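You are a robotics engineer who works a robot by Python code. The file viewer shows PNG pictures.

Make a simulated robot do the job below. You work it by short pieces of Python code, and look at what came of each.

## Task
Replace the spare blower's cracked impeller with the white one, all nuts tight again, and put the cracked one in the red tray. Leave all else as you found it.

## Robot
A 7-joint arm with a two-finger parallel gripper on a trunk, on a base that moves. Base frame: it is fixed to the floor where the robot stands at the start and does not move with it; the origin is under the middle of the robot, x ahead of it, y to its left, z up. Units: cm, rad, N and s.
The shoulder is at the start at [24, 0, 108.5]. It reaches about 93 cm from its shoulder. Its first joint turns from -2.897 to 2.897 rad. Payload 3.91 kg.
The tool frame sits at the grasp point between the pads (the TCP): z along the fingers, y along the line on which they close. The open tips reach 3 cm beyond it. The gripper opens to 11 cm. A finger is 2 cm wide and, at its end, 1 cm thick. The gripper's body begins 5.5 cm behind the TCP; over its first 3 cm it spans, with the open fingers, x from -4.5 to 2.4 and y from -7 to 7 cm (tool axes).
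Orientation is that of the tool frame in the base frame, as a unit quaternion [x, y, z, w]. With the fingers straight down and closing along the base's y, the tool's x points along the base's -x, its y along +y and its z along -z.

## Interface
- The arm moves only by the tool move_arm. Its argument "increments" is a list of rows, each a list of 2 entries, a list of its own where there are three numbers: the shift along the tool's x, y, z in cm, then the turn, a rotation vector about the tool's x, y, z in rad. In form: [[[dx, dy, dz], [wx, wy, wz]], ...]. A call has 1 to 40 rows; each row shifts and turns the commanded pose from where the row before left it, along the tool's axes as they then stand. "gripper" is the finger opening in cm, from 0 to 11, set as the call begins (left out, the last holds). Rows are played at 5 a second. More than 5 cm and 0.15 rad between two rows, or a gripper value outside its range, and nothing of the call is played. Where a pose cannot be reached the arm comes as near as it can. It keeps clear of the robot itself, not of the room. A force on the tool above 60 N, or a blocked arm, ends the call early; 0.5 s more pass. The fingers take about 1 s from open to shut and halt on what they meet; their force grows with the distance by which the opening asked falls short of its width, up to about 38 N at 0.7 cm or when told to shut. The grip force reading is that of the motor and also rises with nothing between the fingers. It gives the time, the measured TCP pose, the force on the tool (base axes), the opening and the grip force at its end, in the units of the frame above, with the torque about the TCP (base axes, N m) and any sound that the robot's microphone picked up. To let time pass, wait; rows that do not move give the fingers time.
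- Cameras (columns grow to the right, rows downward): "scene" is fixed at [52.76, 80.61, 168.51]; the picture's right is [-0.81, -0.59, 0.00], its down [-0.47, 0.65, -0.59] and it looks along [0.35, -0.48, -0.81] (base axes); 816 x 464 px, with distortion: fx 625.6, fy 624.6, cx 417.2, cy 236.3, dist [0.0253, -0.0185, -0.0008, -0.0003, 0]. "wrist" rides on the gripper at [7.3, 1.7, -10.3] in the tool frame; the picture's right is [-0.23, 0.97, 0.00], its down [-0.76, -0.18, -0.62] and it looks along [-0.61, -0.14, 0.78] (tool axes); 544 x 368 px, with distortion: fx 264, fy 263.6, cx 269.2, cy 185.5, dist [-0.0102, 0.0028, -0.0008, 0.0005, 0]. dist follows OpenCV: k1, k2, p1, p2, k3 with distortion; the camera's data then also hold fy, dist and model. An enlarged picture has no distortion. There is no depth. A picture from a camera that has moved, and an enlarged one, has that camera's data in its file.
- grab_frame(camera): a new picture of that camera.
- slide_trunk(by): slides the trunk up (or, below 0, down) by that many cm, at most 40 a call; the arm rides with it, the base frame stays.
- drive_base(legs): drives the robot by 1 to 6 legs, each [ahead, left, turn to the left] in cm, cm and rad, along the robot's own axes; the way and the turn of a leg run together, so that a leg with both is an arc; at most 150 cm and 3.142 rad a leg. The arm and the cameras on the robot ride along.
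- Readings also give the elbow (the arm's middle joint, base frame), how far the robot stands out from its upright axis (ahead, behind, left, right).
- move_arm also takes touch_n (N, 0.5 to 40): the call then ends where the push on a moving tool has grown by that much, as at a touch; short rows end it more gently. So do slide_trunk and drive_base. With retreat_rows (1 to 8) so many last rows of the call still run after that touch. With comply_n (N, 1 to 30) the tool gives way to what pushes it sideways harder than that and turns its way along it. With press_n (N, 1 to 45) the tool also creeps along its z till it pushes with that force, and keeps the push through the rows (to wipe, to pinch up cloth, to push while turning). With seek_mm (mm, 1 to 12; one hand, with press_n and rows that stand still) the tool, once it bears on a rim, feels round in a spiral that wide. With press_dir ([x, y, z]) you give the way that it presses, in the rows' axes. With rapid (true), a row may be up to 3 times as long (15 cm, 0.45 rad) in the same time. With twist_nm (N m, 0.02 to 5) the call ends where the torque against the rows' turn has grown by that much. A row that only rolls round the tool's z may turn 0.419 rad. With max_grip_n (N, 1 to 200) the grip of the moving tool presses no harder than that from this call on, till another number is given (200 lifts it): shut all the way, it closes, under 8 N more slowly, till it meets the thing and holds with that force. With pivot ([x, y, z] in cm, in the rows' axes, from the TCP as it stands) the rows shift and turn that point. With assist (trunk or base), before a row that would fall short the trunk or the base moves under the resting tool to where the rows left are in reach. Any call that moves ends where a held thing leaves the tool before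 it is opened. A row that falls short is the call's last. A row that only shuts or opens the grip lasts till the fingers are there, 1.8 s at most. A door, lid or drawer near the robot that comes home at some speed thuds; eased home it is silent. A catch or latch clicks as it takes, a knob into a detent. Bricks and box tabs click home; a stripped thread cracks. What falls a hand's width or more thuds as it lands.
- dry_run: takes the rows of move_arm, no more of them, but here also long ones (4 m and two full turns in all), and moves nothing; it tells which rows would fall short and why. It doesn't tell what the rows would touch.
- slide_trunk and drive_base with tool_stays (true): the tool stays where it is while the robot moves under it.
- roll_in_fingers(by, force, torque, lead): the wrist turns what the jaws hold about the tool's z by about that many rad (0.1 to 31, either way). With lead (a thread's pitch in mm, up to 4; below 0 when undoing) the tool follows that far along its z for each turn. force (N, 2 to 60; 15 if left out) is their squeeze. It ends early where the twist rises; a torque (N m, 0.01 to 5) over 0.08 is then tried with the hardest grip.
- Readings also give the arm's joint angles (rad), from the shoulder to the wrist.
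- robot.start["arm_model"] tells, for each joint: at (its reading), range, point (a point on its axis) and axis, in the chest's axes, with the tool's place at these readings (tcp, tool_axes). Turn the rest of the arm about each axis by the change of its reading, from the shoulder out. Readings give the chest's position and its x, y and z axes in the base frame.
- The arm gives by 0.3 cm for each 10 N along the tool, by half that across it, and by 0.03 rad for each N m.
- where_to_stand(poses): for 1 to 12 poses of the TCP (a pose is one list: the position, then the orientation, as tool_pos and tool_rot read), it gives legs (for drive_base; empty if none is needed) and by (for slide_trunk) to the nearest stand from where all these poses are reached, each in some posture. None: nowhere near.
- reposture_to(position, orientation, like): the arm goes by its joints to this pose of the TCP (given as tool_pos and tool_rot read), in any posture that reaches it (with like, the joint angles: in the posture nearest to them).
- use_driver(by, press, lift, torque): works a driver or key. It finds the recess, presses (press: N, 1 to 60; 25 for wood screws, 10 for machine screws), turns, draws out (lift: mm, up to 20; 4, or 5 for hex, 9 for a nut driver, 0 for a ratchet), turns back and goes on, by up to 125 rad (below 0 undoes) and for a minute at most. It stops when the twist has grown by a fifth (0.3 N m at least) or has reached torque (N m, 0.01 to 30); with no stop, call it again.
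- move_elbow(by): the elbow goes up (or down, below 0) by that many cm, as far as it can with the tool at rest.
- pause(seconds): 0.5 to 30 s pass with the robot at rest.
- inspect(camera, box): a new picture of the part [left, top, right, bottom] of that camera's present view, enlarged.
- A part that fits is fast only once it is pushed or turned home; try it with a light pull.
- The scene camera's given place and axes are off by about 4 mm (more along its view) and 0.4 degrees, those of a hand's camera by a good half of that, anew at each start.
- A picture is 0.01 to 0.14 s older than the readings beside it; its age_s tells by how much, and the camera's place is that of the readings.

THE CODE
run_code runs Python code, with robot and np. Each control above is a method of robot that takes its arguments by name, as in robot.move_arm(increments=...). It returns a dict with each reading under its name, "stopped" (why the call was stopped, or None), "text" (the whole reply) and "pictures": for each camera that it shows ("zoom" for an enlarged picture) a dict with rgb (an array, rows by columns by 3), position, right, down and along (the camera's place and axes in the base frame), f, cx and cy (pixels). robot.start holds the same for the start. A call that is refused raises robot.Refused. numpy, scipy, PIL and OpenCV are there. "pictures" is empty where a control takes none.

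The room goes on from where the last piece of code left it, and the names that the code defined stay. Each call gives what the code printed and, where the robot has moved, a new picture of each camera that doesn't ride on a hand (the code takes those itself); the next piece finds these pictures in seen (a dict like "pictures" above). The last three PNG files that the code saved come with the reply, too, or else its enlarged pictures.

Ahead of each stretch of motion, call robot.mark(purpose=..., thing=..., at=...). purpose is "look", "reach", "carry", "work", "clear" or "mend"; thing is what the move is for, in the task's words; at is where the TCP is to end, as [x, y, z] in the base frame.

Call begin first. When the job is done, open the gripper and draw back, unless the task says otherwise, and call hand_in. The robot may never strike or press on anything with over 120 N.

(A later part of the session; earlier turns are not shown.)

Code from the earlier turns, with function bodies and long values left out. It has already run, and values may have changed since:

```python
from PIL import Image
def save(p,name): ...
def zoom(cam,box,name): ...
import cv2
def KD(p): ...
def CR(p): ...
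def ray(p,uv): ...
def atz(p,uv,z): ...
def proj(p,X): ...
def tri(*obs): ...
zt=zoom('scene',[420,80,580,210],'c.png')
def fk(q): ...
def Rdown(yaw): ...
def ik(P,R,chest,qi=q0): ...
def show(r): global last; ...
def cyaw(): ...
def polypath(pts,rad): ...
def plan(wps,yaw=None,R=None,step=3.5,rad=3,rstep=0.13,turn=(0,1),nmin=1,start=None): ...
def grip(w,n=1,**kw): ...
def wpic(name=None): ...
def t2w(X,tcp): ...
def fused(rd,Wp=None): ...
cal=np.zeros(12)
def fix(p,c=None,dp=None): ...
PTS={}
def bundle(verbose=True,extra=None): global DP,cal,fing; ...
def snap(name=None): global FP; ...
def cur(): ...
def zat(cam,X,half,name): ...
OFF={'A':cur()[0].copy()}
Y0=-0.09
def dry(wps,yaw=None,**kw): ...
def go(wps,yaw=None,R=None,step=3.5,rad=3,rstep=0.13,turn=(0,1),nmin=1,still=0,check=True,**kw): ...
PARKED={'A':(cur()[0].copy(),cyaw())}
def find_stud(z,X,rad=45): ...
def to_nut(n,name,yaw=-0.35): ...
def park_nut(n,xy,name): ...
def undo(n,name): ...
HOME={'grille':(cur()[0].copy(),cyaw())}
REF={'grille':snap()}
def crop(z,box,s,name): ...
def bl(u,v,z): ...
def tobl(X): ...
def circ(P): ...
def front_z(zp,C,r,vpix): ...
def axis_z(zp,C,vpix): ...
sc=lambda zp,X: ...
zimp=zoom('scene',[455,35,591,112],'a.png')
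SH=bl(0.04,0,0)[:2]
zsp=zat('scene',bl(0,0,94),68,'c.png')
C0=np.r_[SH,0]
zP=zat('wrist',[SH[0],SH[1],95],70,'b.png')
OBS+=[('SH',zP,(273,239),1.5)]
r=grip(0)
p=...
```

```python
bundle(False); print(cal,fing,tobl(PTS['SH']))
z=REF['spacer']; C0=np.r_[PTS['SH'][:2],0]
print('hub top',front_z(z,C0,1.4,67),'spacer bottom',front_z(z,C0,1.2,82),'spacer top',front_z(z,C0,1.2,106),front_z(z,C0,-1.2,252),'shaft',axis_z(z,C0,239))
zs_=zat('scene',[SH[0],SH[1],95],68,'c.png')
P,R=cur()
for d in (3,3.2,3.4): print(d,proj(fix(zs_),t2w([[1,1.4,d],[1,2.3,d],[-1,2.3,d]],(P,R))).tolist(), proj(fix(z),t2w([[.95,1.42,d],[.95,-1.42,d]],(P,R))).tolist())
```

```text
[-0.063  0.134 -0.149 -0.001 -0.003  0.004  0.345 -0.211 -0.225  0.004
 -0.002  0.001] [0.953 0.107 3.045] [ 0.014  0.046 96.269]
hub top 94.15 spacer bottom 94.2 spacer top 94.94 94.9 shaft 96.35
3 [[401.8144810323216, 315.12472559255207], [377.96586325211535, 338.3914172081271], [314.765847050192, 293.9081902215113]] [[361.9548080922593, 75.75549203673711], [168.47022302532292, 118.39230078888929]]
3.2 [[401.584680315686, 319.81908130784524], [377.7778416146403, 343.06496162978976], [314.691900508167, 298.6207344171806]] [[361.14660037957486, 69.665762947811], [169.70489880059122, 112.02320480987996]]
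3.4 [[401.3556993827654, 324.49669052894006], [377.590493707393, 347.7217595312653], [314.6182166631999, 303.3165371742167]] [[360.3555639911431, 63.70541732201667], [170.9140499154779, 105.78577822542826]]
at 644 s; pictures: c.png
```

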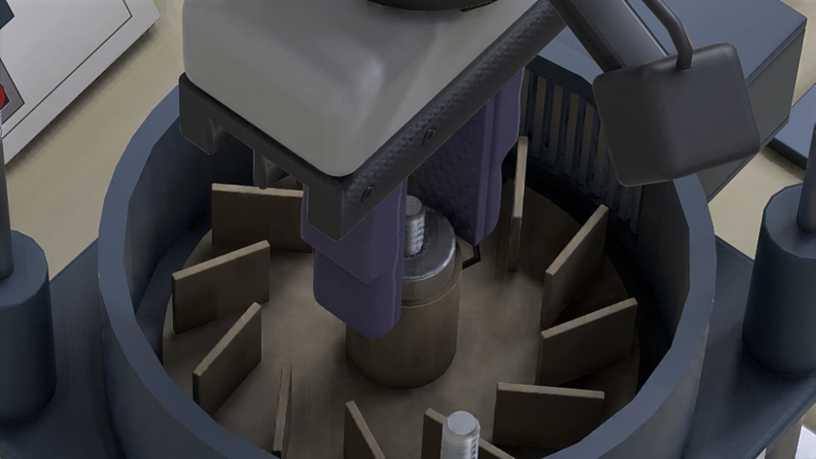

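```python
robot.mark(purpose='mend',thing='grey spacer on the impeller shaft',at=[81.51,35.62,97.38])
grip(3.3)
go([[81.51,35.62,97.38]],yaw=Y0)
r=grip(0)
HOME['spacer']=(cur()[0].copy(),cyaw()); print(HOME['spacer'])
REF['spacer']=zat('wrist',[SH[0],SH[1],95],70,'a.png')
if r['gripper_width']<2.5:
    robot.mark(purpose='carry',thing='grey spacer',at=[85.5,55,85.1])
    p=cur()[0]
    go([p+[0,0,3.2]],yaw=Y0,step=0.6,touch_n=8)
    REF['spacer_up']=zat('wrist',cur()[0]-[0,0,3],70,'b.png'); zPs=zat('scene',[SH[0],SH[1],95],68,'c.png')
```

```text
t 644.7 pos [81.5, 35.58, 97.18] yaw -0.088 zax [ 0.002 -0.    -1.   ] F [-0.1, -0.5, -0.1] T [0.02, -0.02, 0.01] w 3.31 gf 0.0 | stopped: None
   q [0.539, 1.662, -1.548, 1.934, -1.477, 1.557, -1.66] chest [29.18, 16.2, 114.35]
   TXT ['mean force: [-0.05, 0.1, 0.09]', "joints allow a turn about the tool's z of: [4.712, -1.222]"]
t 645.2 pos [81.38, 35.55, 97.27] yaw -0.096 zax [ 0.     0.002 -1.   ] F [-0.3, 0.9, -0.9] T [-0.03, -0.01, -0.03] w 3.31 gf 0.0 | stopped: None
   q [0.539, 1.665, -1.545, 1.932, -1.473, 1.559, -1.651] chest [29.18, 16.2, 114.35]
   TXT ["joints allow a turn about the tool's z of: [4.712, -1.222]"]
t 646.0 pos [81.39, 35.54, 97.27] yaw -0.096 zax [ 0.     0.002 -1.   ] F [0.2, -0.4, -0.3] T [-0.01, -0.05, 0.0] w 2.3 gf 38.3 | stopped: None
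   q [0.539, 1.665, -1.545, 1.932, -1.473, 1.56, -1.651] chest [29.18, 16.2, 114.35]
   TXT ['mean force: [-0.15, -0.24, -0.01]', "joints allow a turn about the tool's z of: [4.712, -1.222]"]
(array([81.433, 35.615, 97.311]), -0.09641584584608123)
t 648.2 pos [81.49, 35.61, 100.57] yaw -0.086 zax [ 0.     0.002 -1.   ] F [1.0, 0.5, -0.5] T [0.01, 0.02, 0.0] w 2.3 gf 38.2 | stopped: None
   q [0.538, 1.705, -1.491, 1.918, -1.417, 1.599, -1.667] chest [29.18, 16.19, 114.35]
   TXT ["joints allow a turn about the tool's z of: [4.712, -1.222]"]
at 648 s; pictures: scene, a.png, b.png, c.png
```

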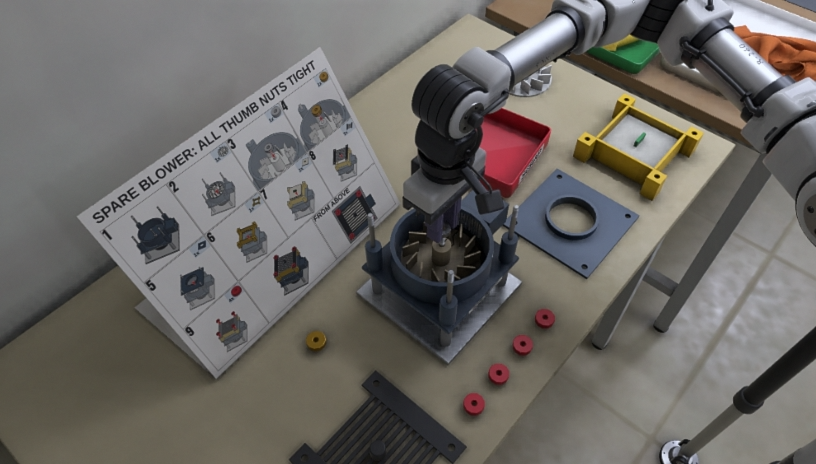

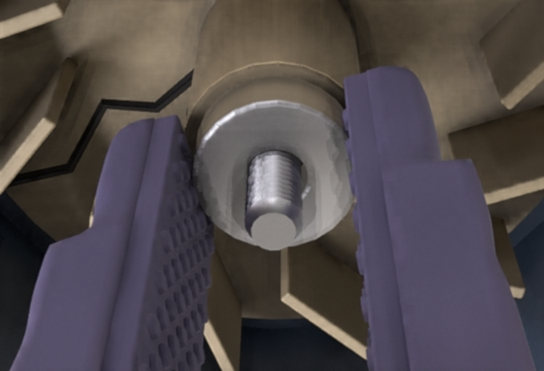

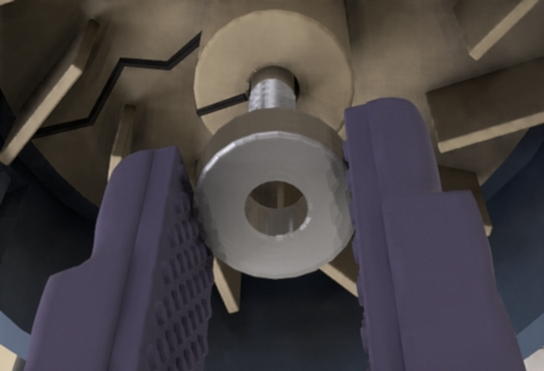

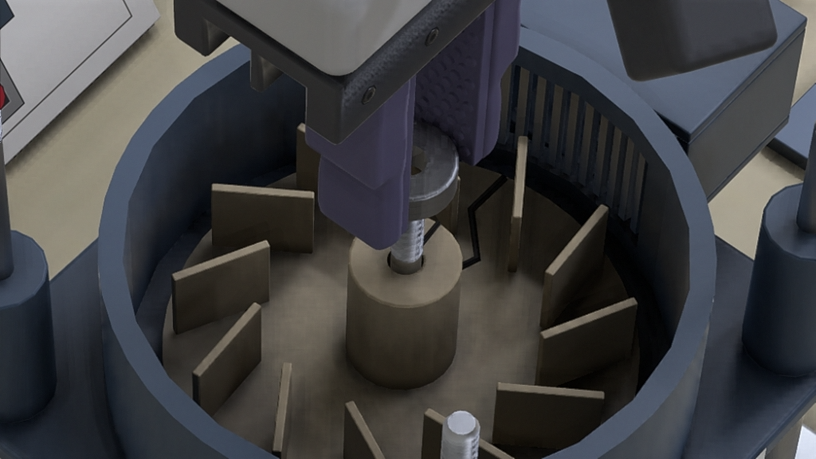

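```python
p=cur()[0]
go([[p[0],p[1],107.5],[85.7,55,107.5],[85.7,55,85.9]],yaw=Y0,rad=[4,4],step=3.0)
r=go([[85.7,55,84.2]],yaw=Y0,step=0.3,touch_n=3)
assert r['stopped'] and 'force' in r['stopped']
PARKED['spacer']=(cur()[0].copy(),cyaw()); print(PARKED['spacer'],last['elbow'])
REF['spacer_park']=zat('wrist',cur()[0]-[0,0,2.2],70,'a.png'); REF['old_s']=zat('scene',bl(0,0,94),68,'c.png')
```

```text
t 652.2 pos [85.54, 55.0, 85.68] yaw -0.088 zax [ 0.004 -0.004 -1.   ] F [0.0, -0.2, 0.0] T [0.0, 0.02, 0.01] w 2.3 gf 37.6 | stopped: None
   q [-0.037, 1.522, -1.724, 1.326, -1.585, 1.415, -1.688] chest [29.19, 16.2, 114.31]
   TXT ["joints allow a turn about the tool's z of: [4.712, -1.222]"]
t 653.9 pos [85.54, 54.99, 85.16] yaw -0.092 zax [ 0.004 -0.004 -1.   ] F [0.6, 0.5, -1.0] T [0.0, -0.01, -0.03] w 2.3 gf 38.0 | stopped: stopped in row 6: the force on the tool changed by as much as was asked; the commanded pose now lies on the row's line, as far along as the tool got
   q [-0.037, 1.513, -1.73, 1.321, -1.59, 1.405, -1.686] chest [29.18, 16.19, 114.3]
   TXT ["joints allow a turn about the tool's z of: [4.712, -1.222]", "stopped in row 6: the force on the tool changed by as much as was asked; the commanded pose now lies on the row's line, as far along as the tool got"]
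(array([85.61 , 54.961, 85.125]), -0.09145562809009934) [75.03, 21.0, 111.5]
at 654 s; pictures: scene, a.png, c.png
```

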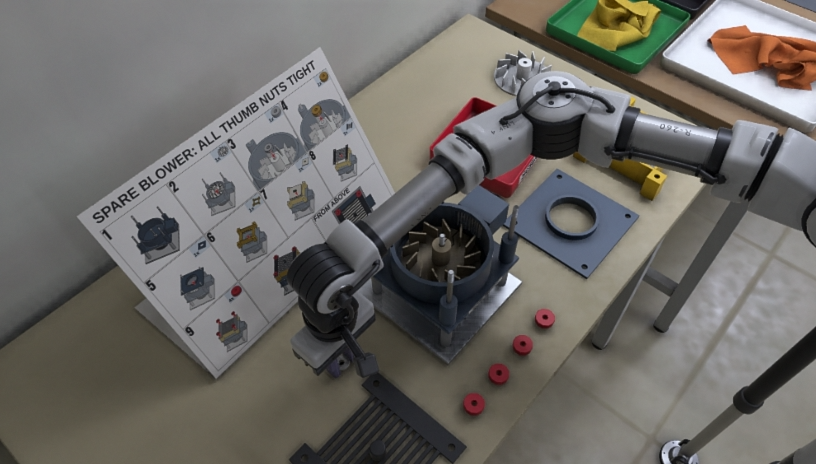

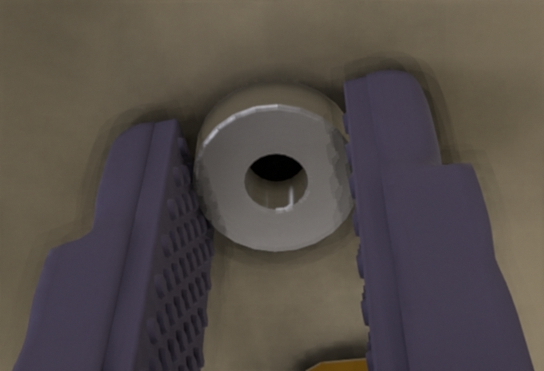

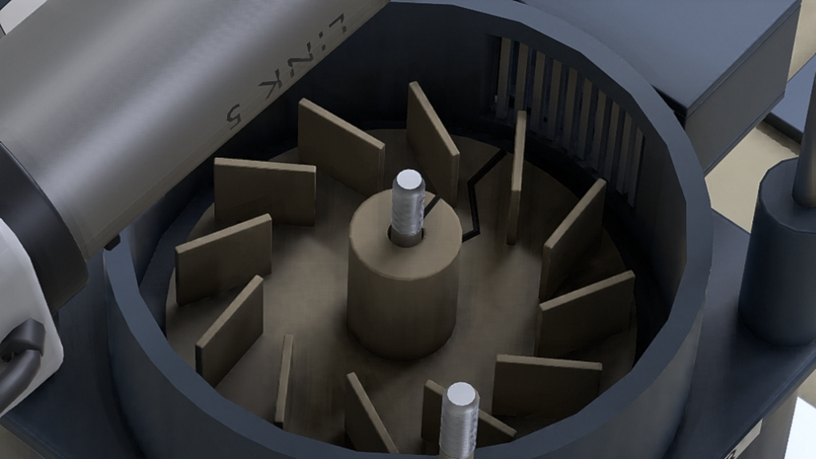

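```python
z=REF['old_s']
for uv in [(316,167),(271,216),(262,277),(497,356),(540,306),(544,246)]: 
    b=tobl(atz(fix(z),uv,92.6)); print(b,np.hypot(*b[:2]))
p=cur()[0]
robot.mark(purpose='clear',thing='grey spacer',at=list(p))
grip(4.1)
robot.mark(purpose='reach',thing='cracked impeller',at=[SH[0],SH[1],95.75])
SH=np.array([81.51,35.6])
go([[p[0],p[1],107.5],[SH[0],SH[1],107.5],[SH[0],SH[1],98.3]],yaw=Y0,rad=[4,4],step=3.3)
go([[SH[0],SH[1],95.75]],yaw=Y0,step=0.8,touch_n=6)
r=grip(0)
HOME['imp']=(cur()[0].copy(),cyaw()); print(HOME['imp'])
REF['imp_w']=snap('a.png'); REF['imp']=zat('wrist',[SH[0],SH[1],94.2],70,'b.png'); zat('scene',[SH[0],SH[1],95],68,'c.png');
```

```text
[ 3.714 -0.803 92.6  ] 3.7996239126904205
[ 3.57   1.118 92.6  ] 3.7412705166178717
[ 2.505  2.687 92.6  ] 3.6734667788224256
[-3.435  0.678 92.6  ] 3.501440329588463
[-3.306 -1.186 92.6  ] 3.5120313980994964
[-2.241 -2.685 92.6  ] 3.4971519954444137
t 654.9 pos [85.54, 55.0, 85.16] yaw -0.092 zax [ 0.004 -0.004 -1.   ] F [0.3, 0.3, -0.3] T [0.01, -0.02, -0.03] w 4.12 gf 0.1 | stopped: None
   q [-0.037, 1.513, -1.73, 1.321, -1.59, 1.405, -1.686] chest [29.18, 16.2, 114.31]
   TXT ['mean force: [0.11, 0.13, -0.22]', "joints allow a turn about the tool's z of: [4.712, -1.222]"]
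t 658.9 pos [81.53, 35.56, 98.29] yaw -0.090 zax [-0.002 -0.002 -1.   ] F [0.5, 0.3, -0.4] T [-0.01, 0.01, 0.04] w 4.12 gf 0.0 | stopped: None
   q [0.538, 1.688, -1.536, 1.925, -1.447, 1.567, -1.662] chest [29.19, 16.19, 114.31]
   TXT ["joints allow a turn about the tool's z of: [4.712, -1.222]"]
t 660.5 pos [81.47, 35.69, 95.99] yaw -0.090 zax [-0.002 -0.002 -1.   ] F [-0.3, -0.9, -0.6] T [-0.03, 0.01, 0.02] w 4.12 gf 0.0 | stopped: None
   q [0.536, 1.66, -1.578, 1.93, -1.489, 1.536, -1.658] chest [29.18, 16.19, 114.31]
   TXT ["joints allow a turn about the tool's z of: [4.712, -1.222]"]
t 661.3 pos [81.49, 35.67, 95.98] yaw -0.090 zax [-0.008  0.006 -1.   ] F [-0.4, -0.2, 1.4] T [0.02, 0.02, -0.02] w 2.7 gf 37.5 | stopped: None
   q [0.539, 1.656, -1.576, 1.929, -1.484, 1.534, -1.663] chest [29.18, 16.19, 114.31]
   TXT ['mean force: [0.13, -0.06, -0.22]', "joints allow a turn about the tool's z of: [4.712, -1.222]"]
(array([81.565, 35.581, 95.913]), -0.09050617583760373)
at 661 s; pictures: scene, a.png, b.png, c.png
```

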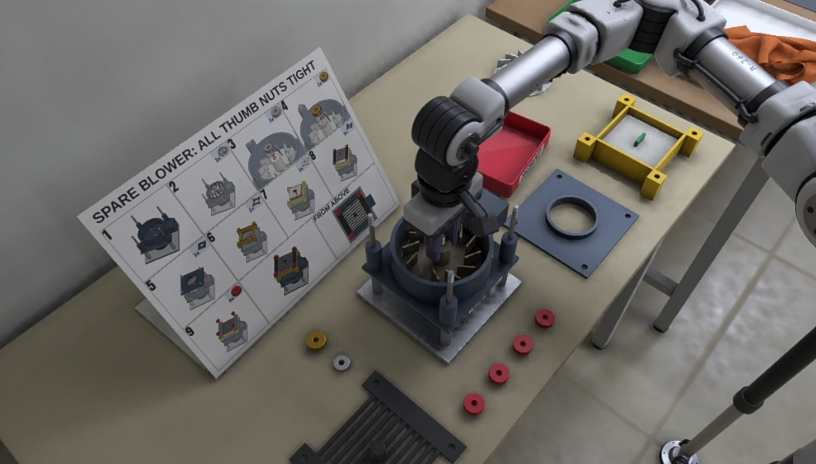

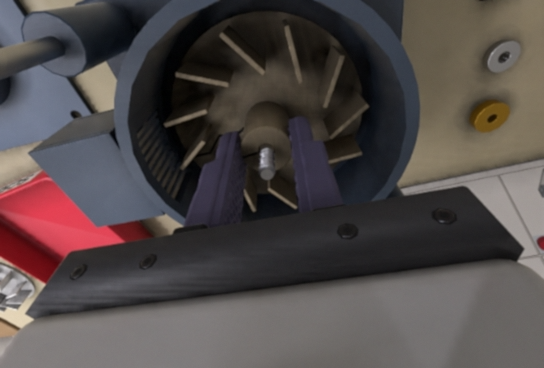

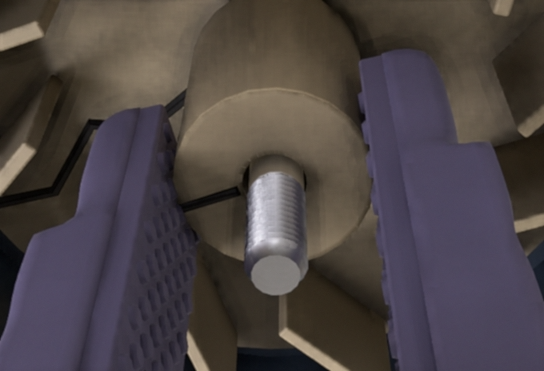

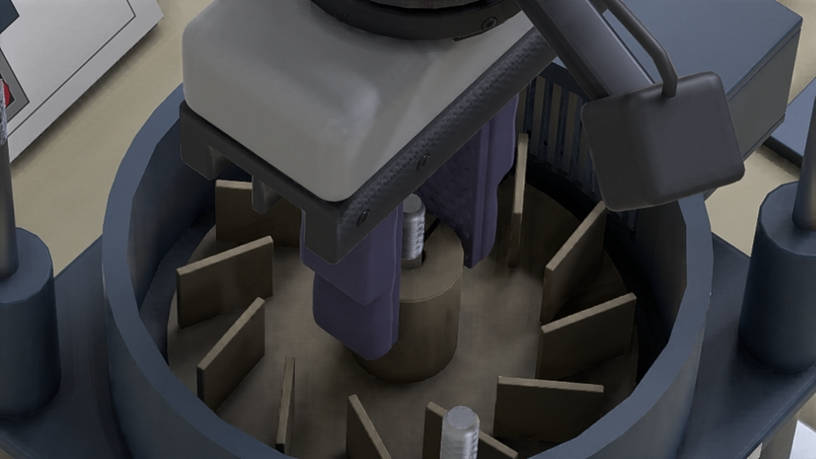

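```python
robot.mark(purpose='carry',thing='cracked impeller',at=[90.8,5.3,88])
go([[SH[0],SH[1],103.5]],yaw=Y0,step=0.5,touch_n=10)
print(cur()[0])
REF['imp_up']=snap('a.png'); REF['imp_up_s']=zat('scene',[SH[0],SH[1],97],80,'c.png')
zt2=zoom('scene',[420,85,570,205],'b.png')
for z_ in (85,85.5,86):
    P=[atz(fix(zt),uv,z_) for uv in [(318,62),(586,168),(447,368),(163,240)]]; print(z_,P,np.mean(P,0))
print(atz(fix(zt),(441,416),82),atz(fix(zt),(315,113),82.2))
```

```text
t 665.3 pos [81.58, 35.57, 103.58] yaw -0.092 zax [ 0.004  0.002 -1.   ] F [0.0, -0.5, -1.1] T [-0.01, -0.01, 0.01] w 2.7 gf 37.8 | stopped: None
   q [0.543, 1.754, -1.447, 1.904, -1.361, 1.623, -1.672] chest [29.18, 16.2, 114.31]
   TXT ["joints allow a turn about the tool's z of: [4.712, -1.222]"]
[ 81.572  35.537 103.537]
85 [array([99.932, -2.8  , 85.   ]), array([83.733, -4.09 , 85.   ]), array([82.492, 12.411, 85.   ]), array([99.037, 13.459, 85.   ])] [91.298  4.745 85.   ]
85.5 [array([99.65 , -2.301, 85.5  ]), array([83.549, -3.583, 85.5  ]), array([82.316, 12.819, 85.5  ]), array([98.762, 13.861, 85.5  ])] [91.069  5.199 85.5  ]
86 [array([99.369, -1.801, 86.   ]), array([83.365, -3.076, 86.   ]), array([82.139, 13.228, 86.   ]), array([98.486, 14.262, 86.   ])] [90.84   5.653 86.   ]
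[82.144 12.905 82.   ] [99.328 -1.91  82.2  ]
at 665 s; pictures: scene, a.png, c.png, b.png
```

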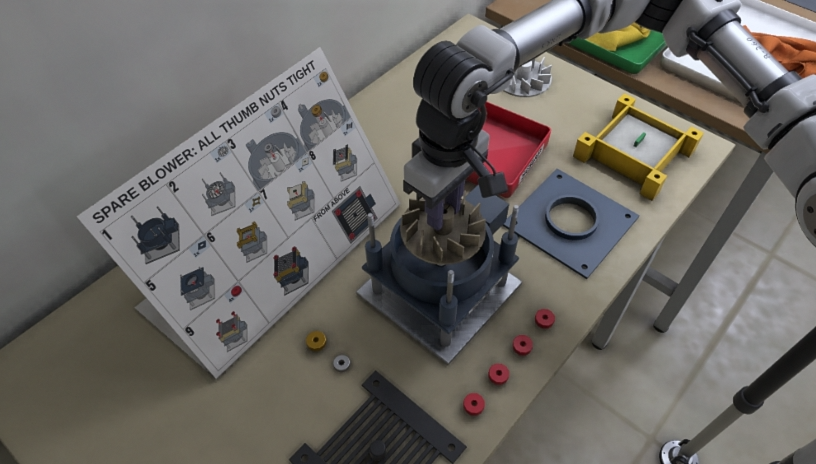

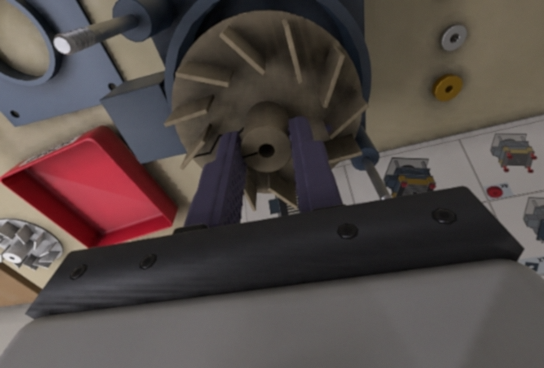

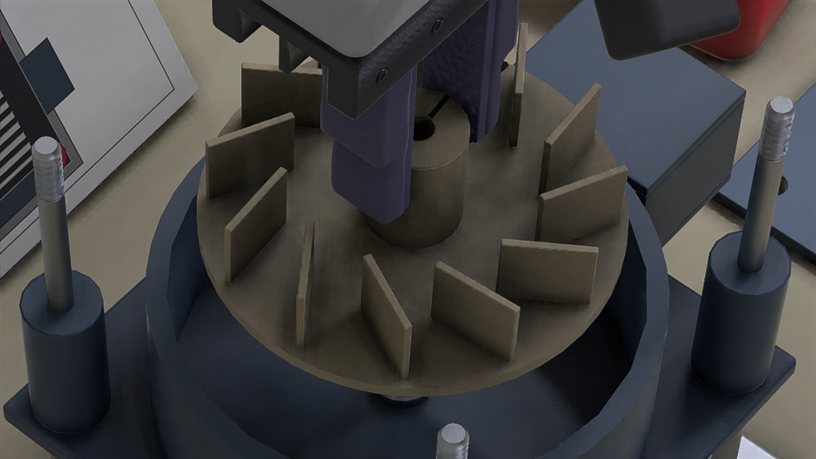

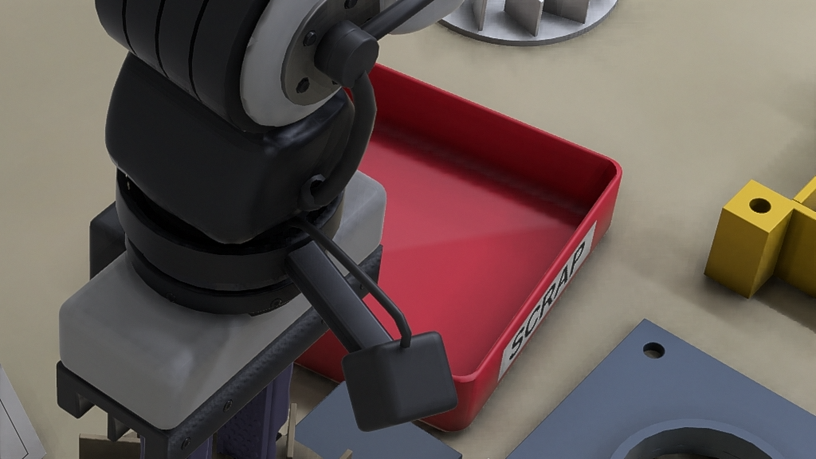

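```python
p=cur()[0]
go([[p[0],p[1],110.5],[90.85,5.6,110],[90.85,5.6,89.2]],yaw=-0.45,rad=[3.5,7],turn=(0.15,0.85),step=3.0)
r=go([[90.85,5.6,87.0]],yaw=-0.45,step=0.3,touch_n=3)
print(cur()[0])
w=snap('a.png'); zat('scene',[90.85,5.6,84],80,'b.png'); zsh=zat('scene',bl(0,0,92),68,'c.png')
```

```text
t 669.9 pos [90.82, 5.58, 89.24] yaw -0.452 zax [ 0.001 -0.004 -1.   ] F [0.2, -0.5, -1.5] T [0.01, 0.01, -0.01] w 2.7 gf 38.1 | stopped: None
   q [1.047, 1.545, -1.665, 1.693, -1.611, 1.484, -2.04] chest [29.12, 16.17, 114.41]
   TXT ["joints allow a turn about the tool's z of: [5.061, -0.873]"]
t 671.8 pos [90.83, 5.51, 88.09] yaw -0.452 zax [-0.    -0.002 -1.   ] F [-0.1, -0.6, -0.8] T [0.04, 0.02, 0.0] w 2.7 gf 38.0 | stopped: stopped in row 7: the force on the tool changed by as much as was asked; the commanded pose now lies on the row's line, as far along as the tool got
   q [1.045, 1.532, -1.681, 1.691, -1.623, 1.468, -2.042] chest [29.11, 16.17, 114.41]
   TXT ["joints allow a turn about the tool's z of: [5.061, -0.873]", "stopped in row 7: the force on the tool changed by as much as was asked; the commanded pose now lies on the row's line, as far along as the tool got"]
[90.819  5.588 88.075]
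at 672 s; pictures: scene, a.png, b.png, c.png
```

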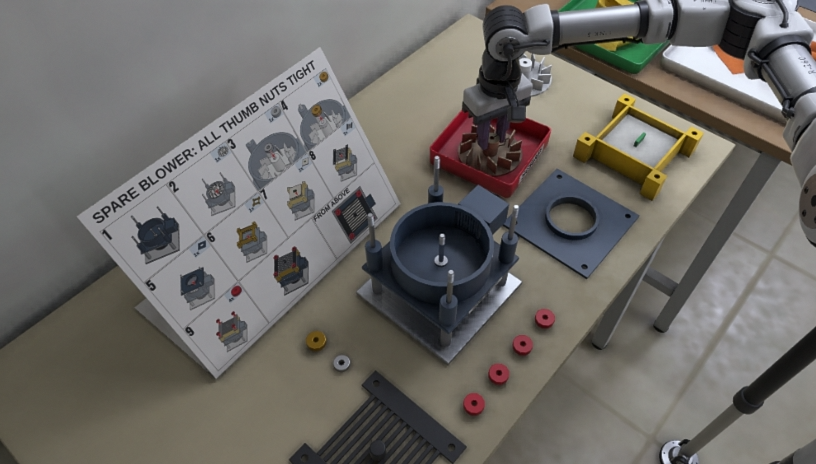

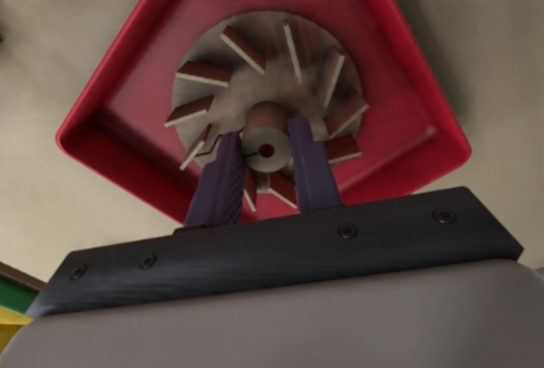

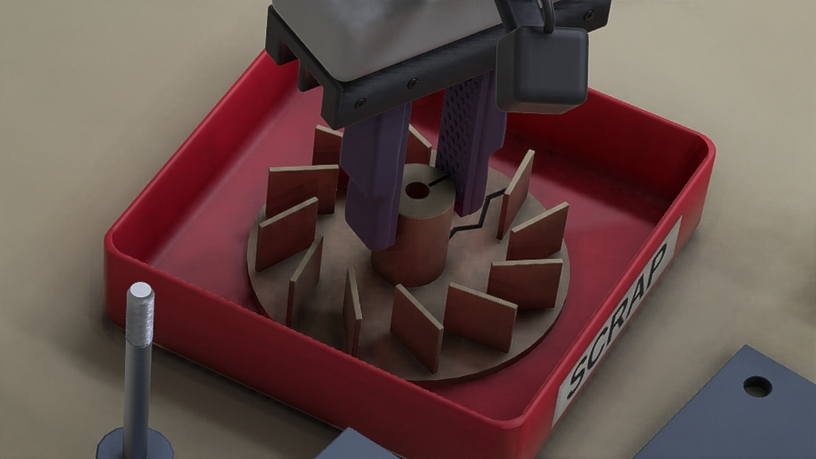

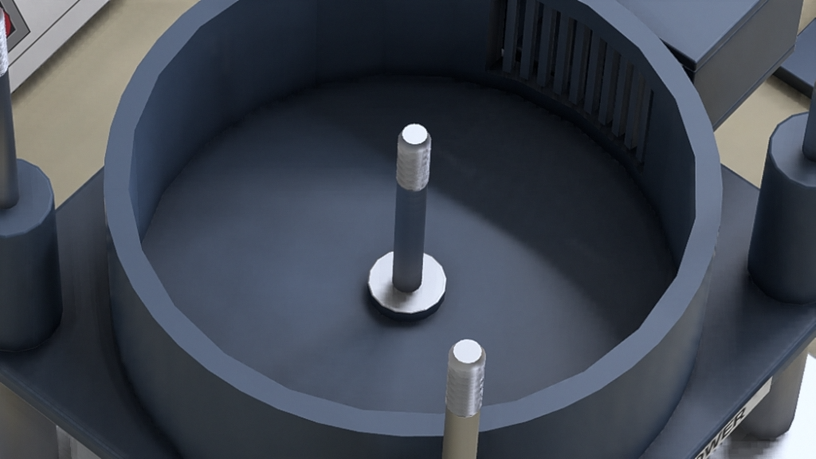

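```python
IW=atz(fix(zimp),(420,162),86.0); print(IW)
p=cur()[0]
robot.mark(purpose='clear',thing='cracked impeller',at=list(p))
grip(4.2)
robot.mark(purpose='reach',thing='white impeller',at=[IW[0],IW[1],87.65])
go([[p[0],p[1],94.5],[IW[0],IW[1],94.5],[IW[0],IW[1],90.3]],yaw=-0.7,rad=[3.5,3],turn=(0.15,0.85),step=3.0)
print(cur()[0])
w=snap('a.png'); zI=zat('wrist',IW,70,'b.png'); zIs=zat('scene',IW,68,'c.png')
print(proj(fix(zI),IW))
```

```text
[ 96.786 -16.758  86.   ]
t 672.4 pos [90.83, 5.51, 88.08] yaw -0.452 zax [-0.    -0.002 -1.   ] F [-0.3, -1.2, 0.0] T [0.0, 0.01, 0.0] w 4.19 gf 0.0 | stopped: None
   q [1.045, 1.532, -1.679, 1.689, -1.623, 1.468, -2.042] chest [29.11, 16.17, 114.41]
   TXT ['mean force: [0.01, -0.42, -0.11]', "joints allow a turn about the tool's z of: [5.061, -0.873]"]
t 675.3 pos [96.62, -16.71, 90.25] yaw -0.692 zax [ 0.004 -0.001 -1.   ] F [0.7, -0.4, 0.4] T [-0.01, 0.03, 0.0] w 4.19 gf 0.2 | stopped: None
   q [1.028, 1.552, -1.642, 1.016, -1.55, 1.496, -2.459] chest [29.11, 16.16, 114.41]
   TXT ["joints allow a turn about the tool's z of: [5.411, -0.524]"]
[ 96.669 -16.764  90.376]
[274.    187.166]
at 675 s; pictures: scene, a.png, b.png, c.png
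```

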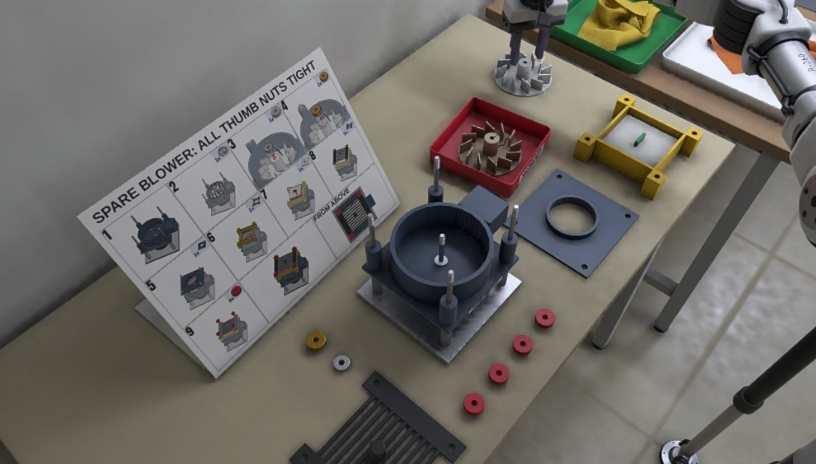

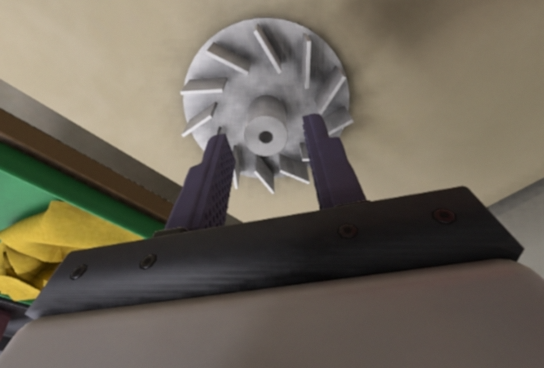

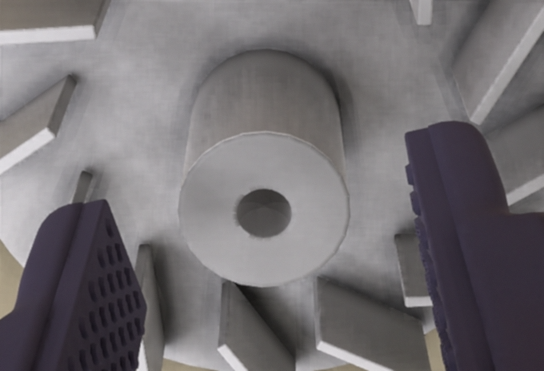

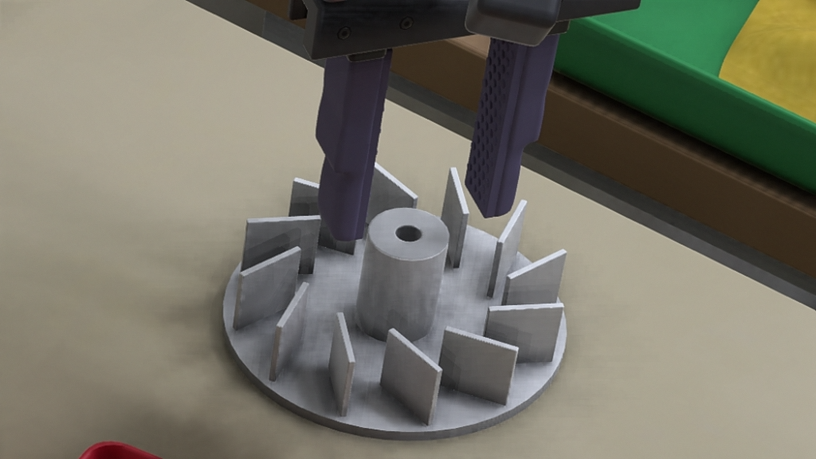

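```python
X=atz(fix(zI),(264,213.5),86.0); print(X, tri((fix(zI),(264,213.5)),(fix(zIs),(408.5,233))))
go([[X[0],X[1],89.2],[X[0],X[1],87.72]],yaw=-0.7,step=0.8,rad=0.6,touch_n=6)
print(cur()[0])
zI2=zat('wrist',X,70,'a.png'); print(proj(fix(zI2),X),proj(fix(zI2),np.r_[cur()[0][:2],86]))
```

```text
[ 96.937 -17.229  86.   ] (array([ 97.125, -17.506,  85.374]), [0.01, 0.01])
t 677.1 pos [96.97, -17.27, 87.88] yaw -0.702 zax [ 0.004 -0.001 -1.   ] F [0.7, 0.2, 0.4] T [-0.02, 0.04, 0.0] w 4.19 gf 0.0 | stopped: None
   q [1.007, 1.517, -1.66, 0.967, -1.566, 1.463, -2.477] chest [29.11, 16.16, 114.41]
   TXT ["joints allow a turn about the tool's z of: [5.411, -0.524]"]
[ 97.001 -17.259  87.833]
[272.478 188.16 ] [274.922 191.992]
at 677 s; pictures: scene, a.png
```

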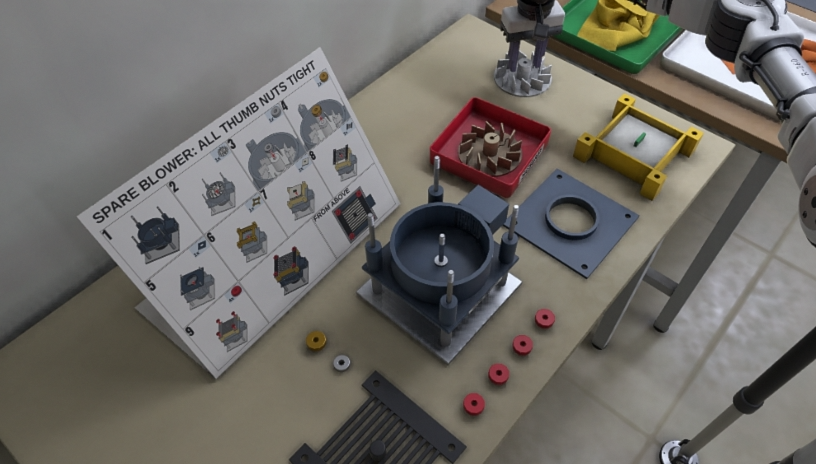

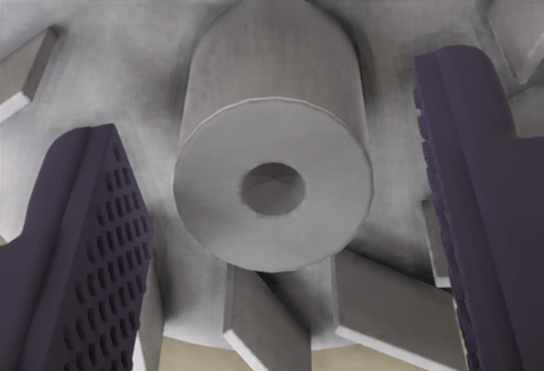

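```python
r=grip(0)
zI3=zat('wrist',X,70,'t0.png'); GI=cur()[0].copy(); print(GI)
p=cur()[0]
robot.mark(purpose='carry',thing='white impeller',at=[SH[0],SH[1],95.95])
go([[p[0],p[1],100],[88,12,110.5],[SH[0],SH[1],110.5],[SH[0],SH[1],103.3]],yaw=Y0,rad=[6,8,3.5],turn=(0.12,0.8),step=3.0)
print(cur()[0])
WI=snap('a.png'); zI4=zat('wrist',cur()[0]-[0,0,1.8],70,'b.png'); zI4s=zat('scene',[SH[0],SH[1],97],80,'c.png')
```

```text
t 678.1 pos [96.96, -17.27, 87.88] yaw -0.702 zax [ 0.004 -0.001 -1.   ] F [-0.6, -0.7, 0.1] T [0.01, -0.01, 0.0] w 2.68 gf 38.1 | stopped: None
   q [1.009, 1.515, -1.66, 0.969, -1.566, 1.463, -2.477] chest [29.11, 16.17, 114.41]
   TXT ['mean force: [-0.07, 0.12, -0.14]', "joints allow a turn about the tool's z of: [5.411, -0.524]"]
[ 96.969 -17.254  87.792]
t 683.9 pos [81.86, 35.58, 103.3] yaw -0.098 zax [-0.004  0.004 -1.   ] F [0.3, 0.0, -0.2] T [0.03, -0.01, 0.0] w 2.68 gf 38.1 | stopped: None
   q [0.543, 1.808, -1.491, 1.887, -1.316, 1.567, -1.695] chest [29.07, 16.11, 114.16]
   TXT ["joints allow a turn about the tool's z of: [4.712, -1.222]"]
[ 81.836  35.608 103.303]
at 684 s; pictures: scene, a.png, b.png, c.png
```

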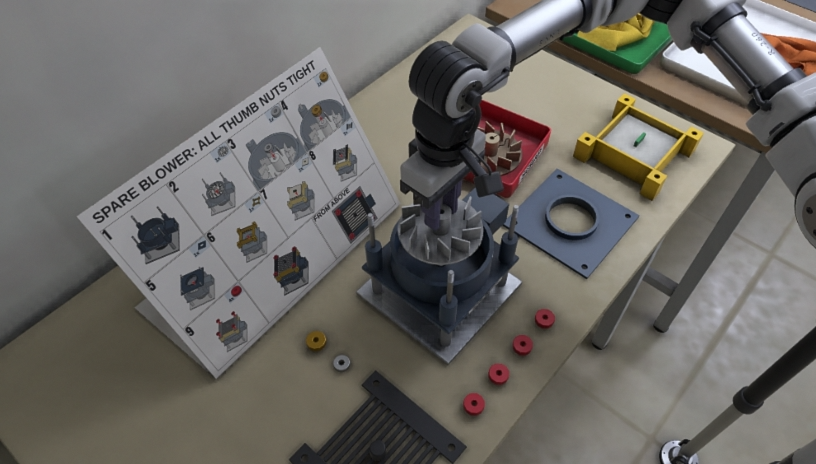

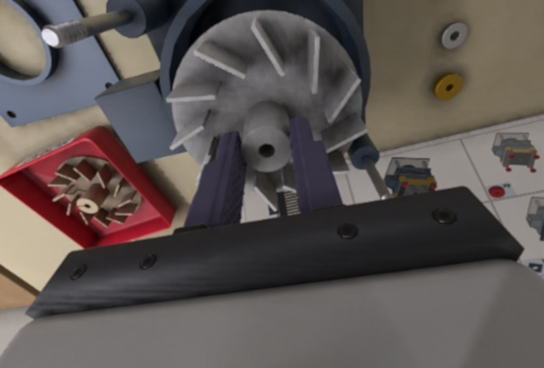

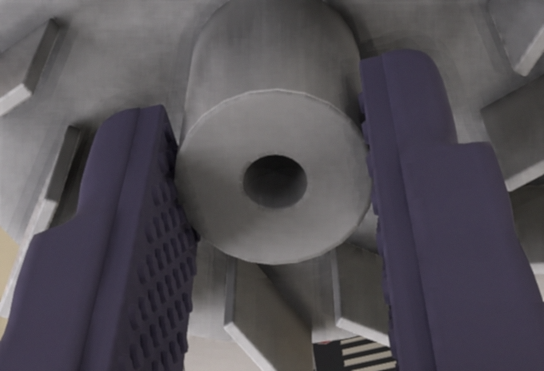

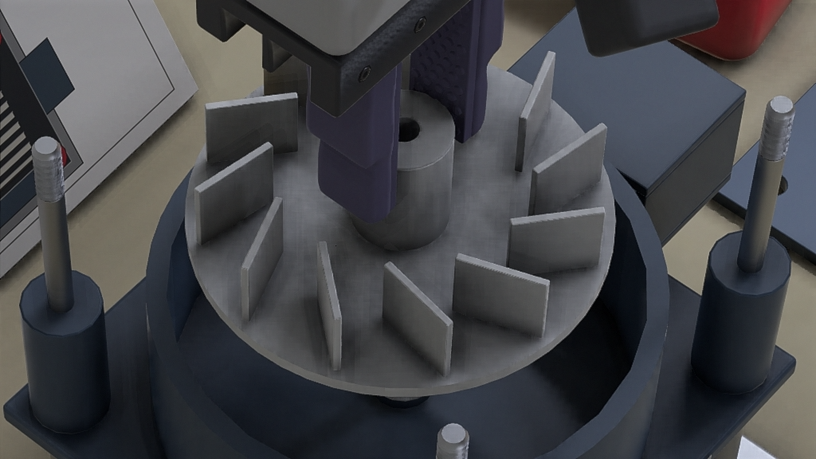

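```python
go([[81.50,35.58,102.5]],yaw=Y0,step=0.5)
print(cur()[0])
zI5s=zat('scene',[SH[0],SH[1],97],80,'c.png')
sh_s=atz(fix(zsh),(414.5,133.5),96.25); print(sh_s)
zb=cur()[0][2]-5.8
th=np.linspace(0,2*np.pi,100)
im=zI5s['rgb'].copy()
for zz in (zb,zb+0.4):
    pts=proj(fix(zI5s),np.c_[sh_s[0]+6*np.cos(th),sh_s[1]+6*np.sin(th),np.full(100,zz)])
    for q in pts: cv2.circle(im,(int(round(q[0])),int(round(q[1]))),1,(255,0,0) if zz==zb else (0,255,0),-1)
Image.fromarray(im).resize((1632,918),Image.LANCZOS).save('c.png')
```

```text
t 684.6 pos [81.49, 35.62, 102.62] yaw -0.082 zax [ 0.002 -0.004 -1.   ] F [-0.4, -0.4, -1.0] T [-0.01, 0.0, 0.02] w 2.68 gf 38.1 | stopped: None
   q [0.543, 1.805, -1.503, 1.906, -1.33, 1.56, -1.688] chest [29.07, 16.13, 114.16]
   TXT ["joints allow a turn about the tool's z of: [4.712, -1.222]"]
[ 81.425  35.662 102.571]
[81.54  35.627 96.25 ]
at 685 s; pictures: scene, c.png
```

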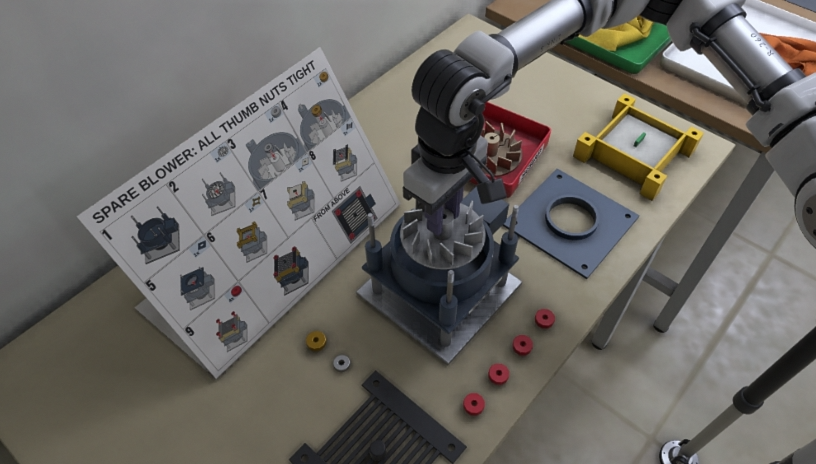

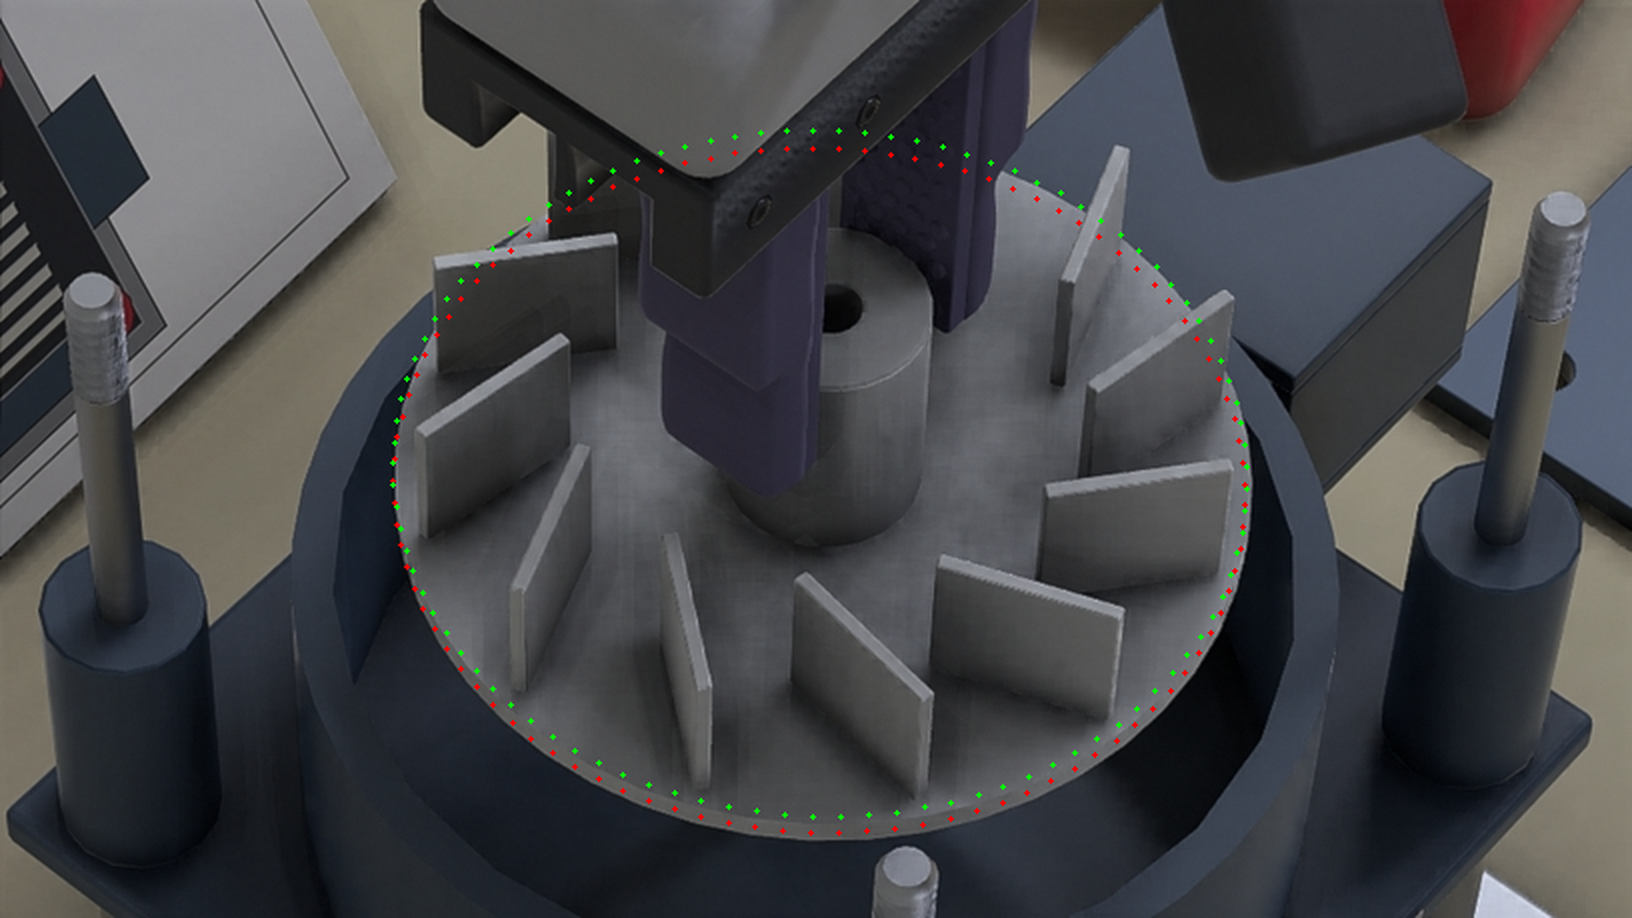

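```python
r=go([[81.50,35.59,101.9],[81.50,35.59,95.3]],yaw=Y0,step=0.4,rad=0.3,touch_n=6)
print(cur()[0])
w=snap('a.png'); zat('wrist',[SH[0],SH[1],94.2],70,'b.png'); zat('scene',[SH[0],SH[1],95],68,'c.png');
```

```text
t 689.1 pos [81.6, 35.65, 95.99] yaw -0.094 zax [ 0.002 -0.004 -1.   ] F [0.1, -0.3, 0.7] T [-0.01, -0.04, 0.04] w 2.68 gf 38.1 | stopped: stopped in row 20: the force on the tool changed by as much as was asked; the commanded pose now lies on the row's line, as far along as the tool got
   q [0.536, 1.726, -1.618, 1.934, -1.443, 1.475, -1.662] chest [29.05, 16.11, 114.15]
   TXT ["joints allow a turn about the tool's z of: [4.712, -1.222]", "stopped in row 20: the force on the tool changed by as much as was asked; the commanded pose now lies on the row's line, as far along as the tool got"]
[81.51  35.585 95.965]
at 689 s; pictures: scene, a.png, b.png, c.png
```

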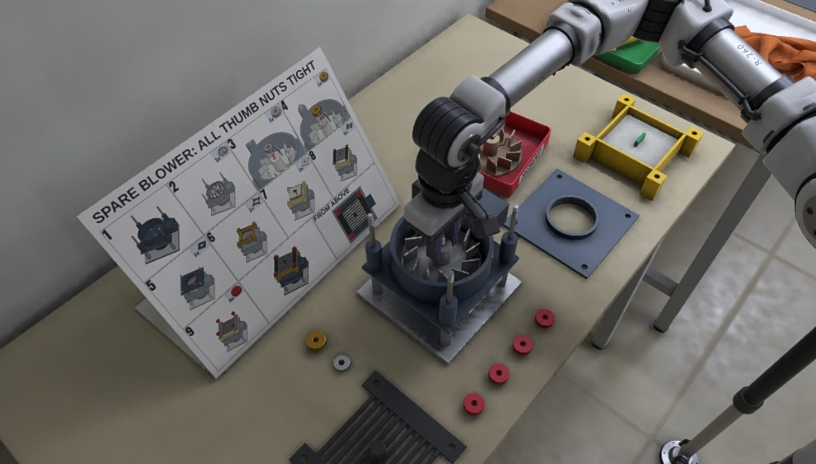

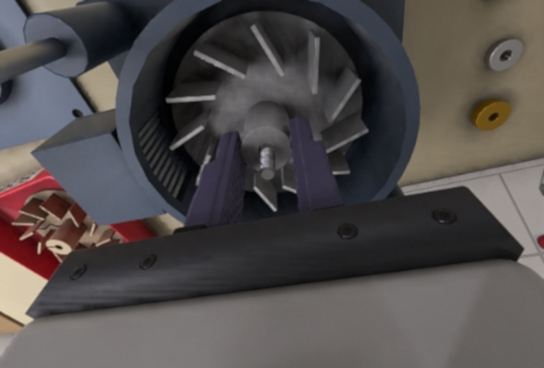

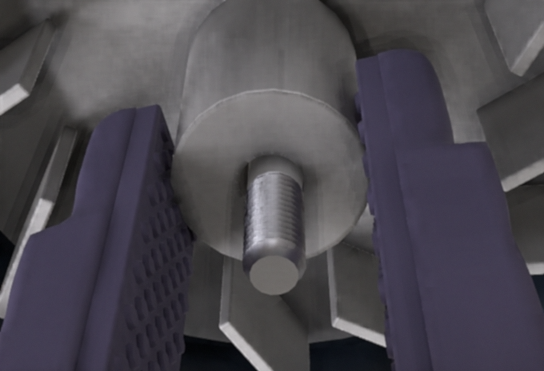

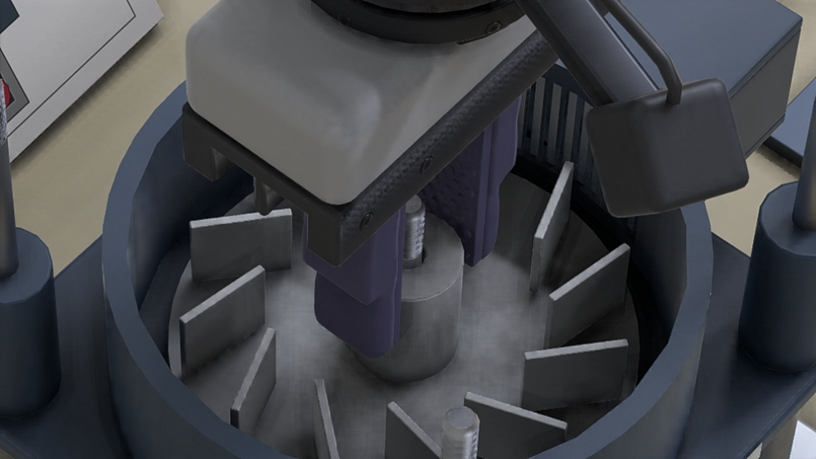

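```python
def pick(key,name,open_w,zup=107.5,hover=2.0,yaw=None,dz=0.0,frm=None):
    p=cur()[0]; t,y=PARKED[key]; t=t+[0,0,dz]; y=y if yaw is None else yaw
    robot.mark(purpose='reach',thing=name,at=list(t))
    go([[p[0],p[1],zup],[t[0],t[1],zup],t+[0,0,hover]],yaw=y,rad=[4,4],step=3.3,turn=(0.15,0.8),gripper=open_w)
    go([t],yaw=y,step=0.8,touch_n=6)
    print('at',cur()[0],'want',t)
p=cur()[0]
robot.mark(purpose='clear',thing='white impeller',at=list(p))
grip(4.1)
pick('spacer','grey spacer',4.1,dz=0.03)
z=zat('wrist',cur()[0]-[0,0,2.2],70,'a.png'); print(proj(fix(z),cur()[0]-[0,0,2.4])); zat('scene',bl(0,0,94),68,'c.png');
```

```text
t 689.9 pos [81.62, 35.63, 95.99] yaw -0.092 zax [-0.006  0.004 -1.   ] F [-0.7, 0.2, 0.7] T [0.01, 0.0, 0.02] w 4.11 gf 0.0 | stopped: None
   q [0.541, 1.723, -1.616, 1.934, -1.44, 1.471, -1.667] chest [29.06, 16.11, 114.16]
   TXT ['mean force: [-0.11, 0.12, 0.47]', "joints allow a turn about the tool's z of: [4.712, -1.222]"]
t 694.0 pos [85.71, 54.94, 87.12] yaw -0.094 zax [-0.002 -0.004 -1.   ] F [-0.1, -0.3, -0.6] T [-0.01, 0.0, 0.0] w 4.11 gf 0.0 | stopped: None
   q [-0.042, 1.583, -1.765, 1.33, -1.511, 1.389, -1.684] chest [29.06, 16.11, 114.16]
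   TXT ["joints allow a turn about the tool's z of: [4.712, -1.222]"]
t 695.4 pos [85.62, 55.02, 85.19] yaw -0.094 zax [-0.002 -0.004 -1.   ] F [-0.4, 0.1, -0.6] T [0.01, -0.01, 0.02] w 4.11 gf 0.1 | stopped: None
   q [-0.047, 1.559, -1.782, 1.318, -1.529, 1.367, -1.688] chest [29.06, 16.12, 114.16]
   TXT ["joints allow a turn about the tool's z of: [4.712, -1.222]"]
at [85.626 54.957 85.189] want [85.61  54.961 85.155]
[276.041 179.341]
at 695 s; pictures: scene, a.png, c.png
```

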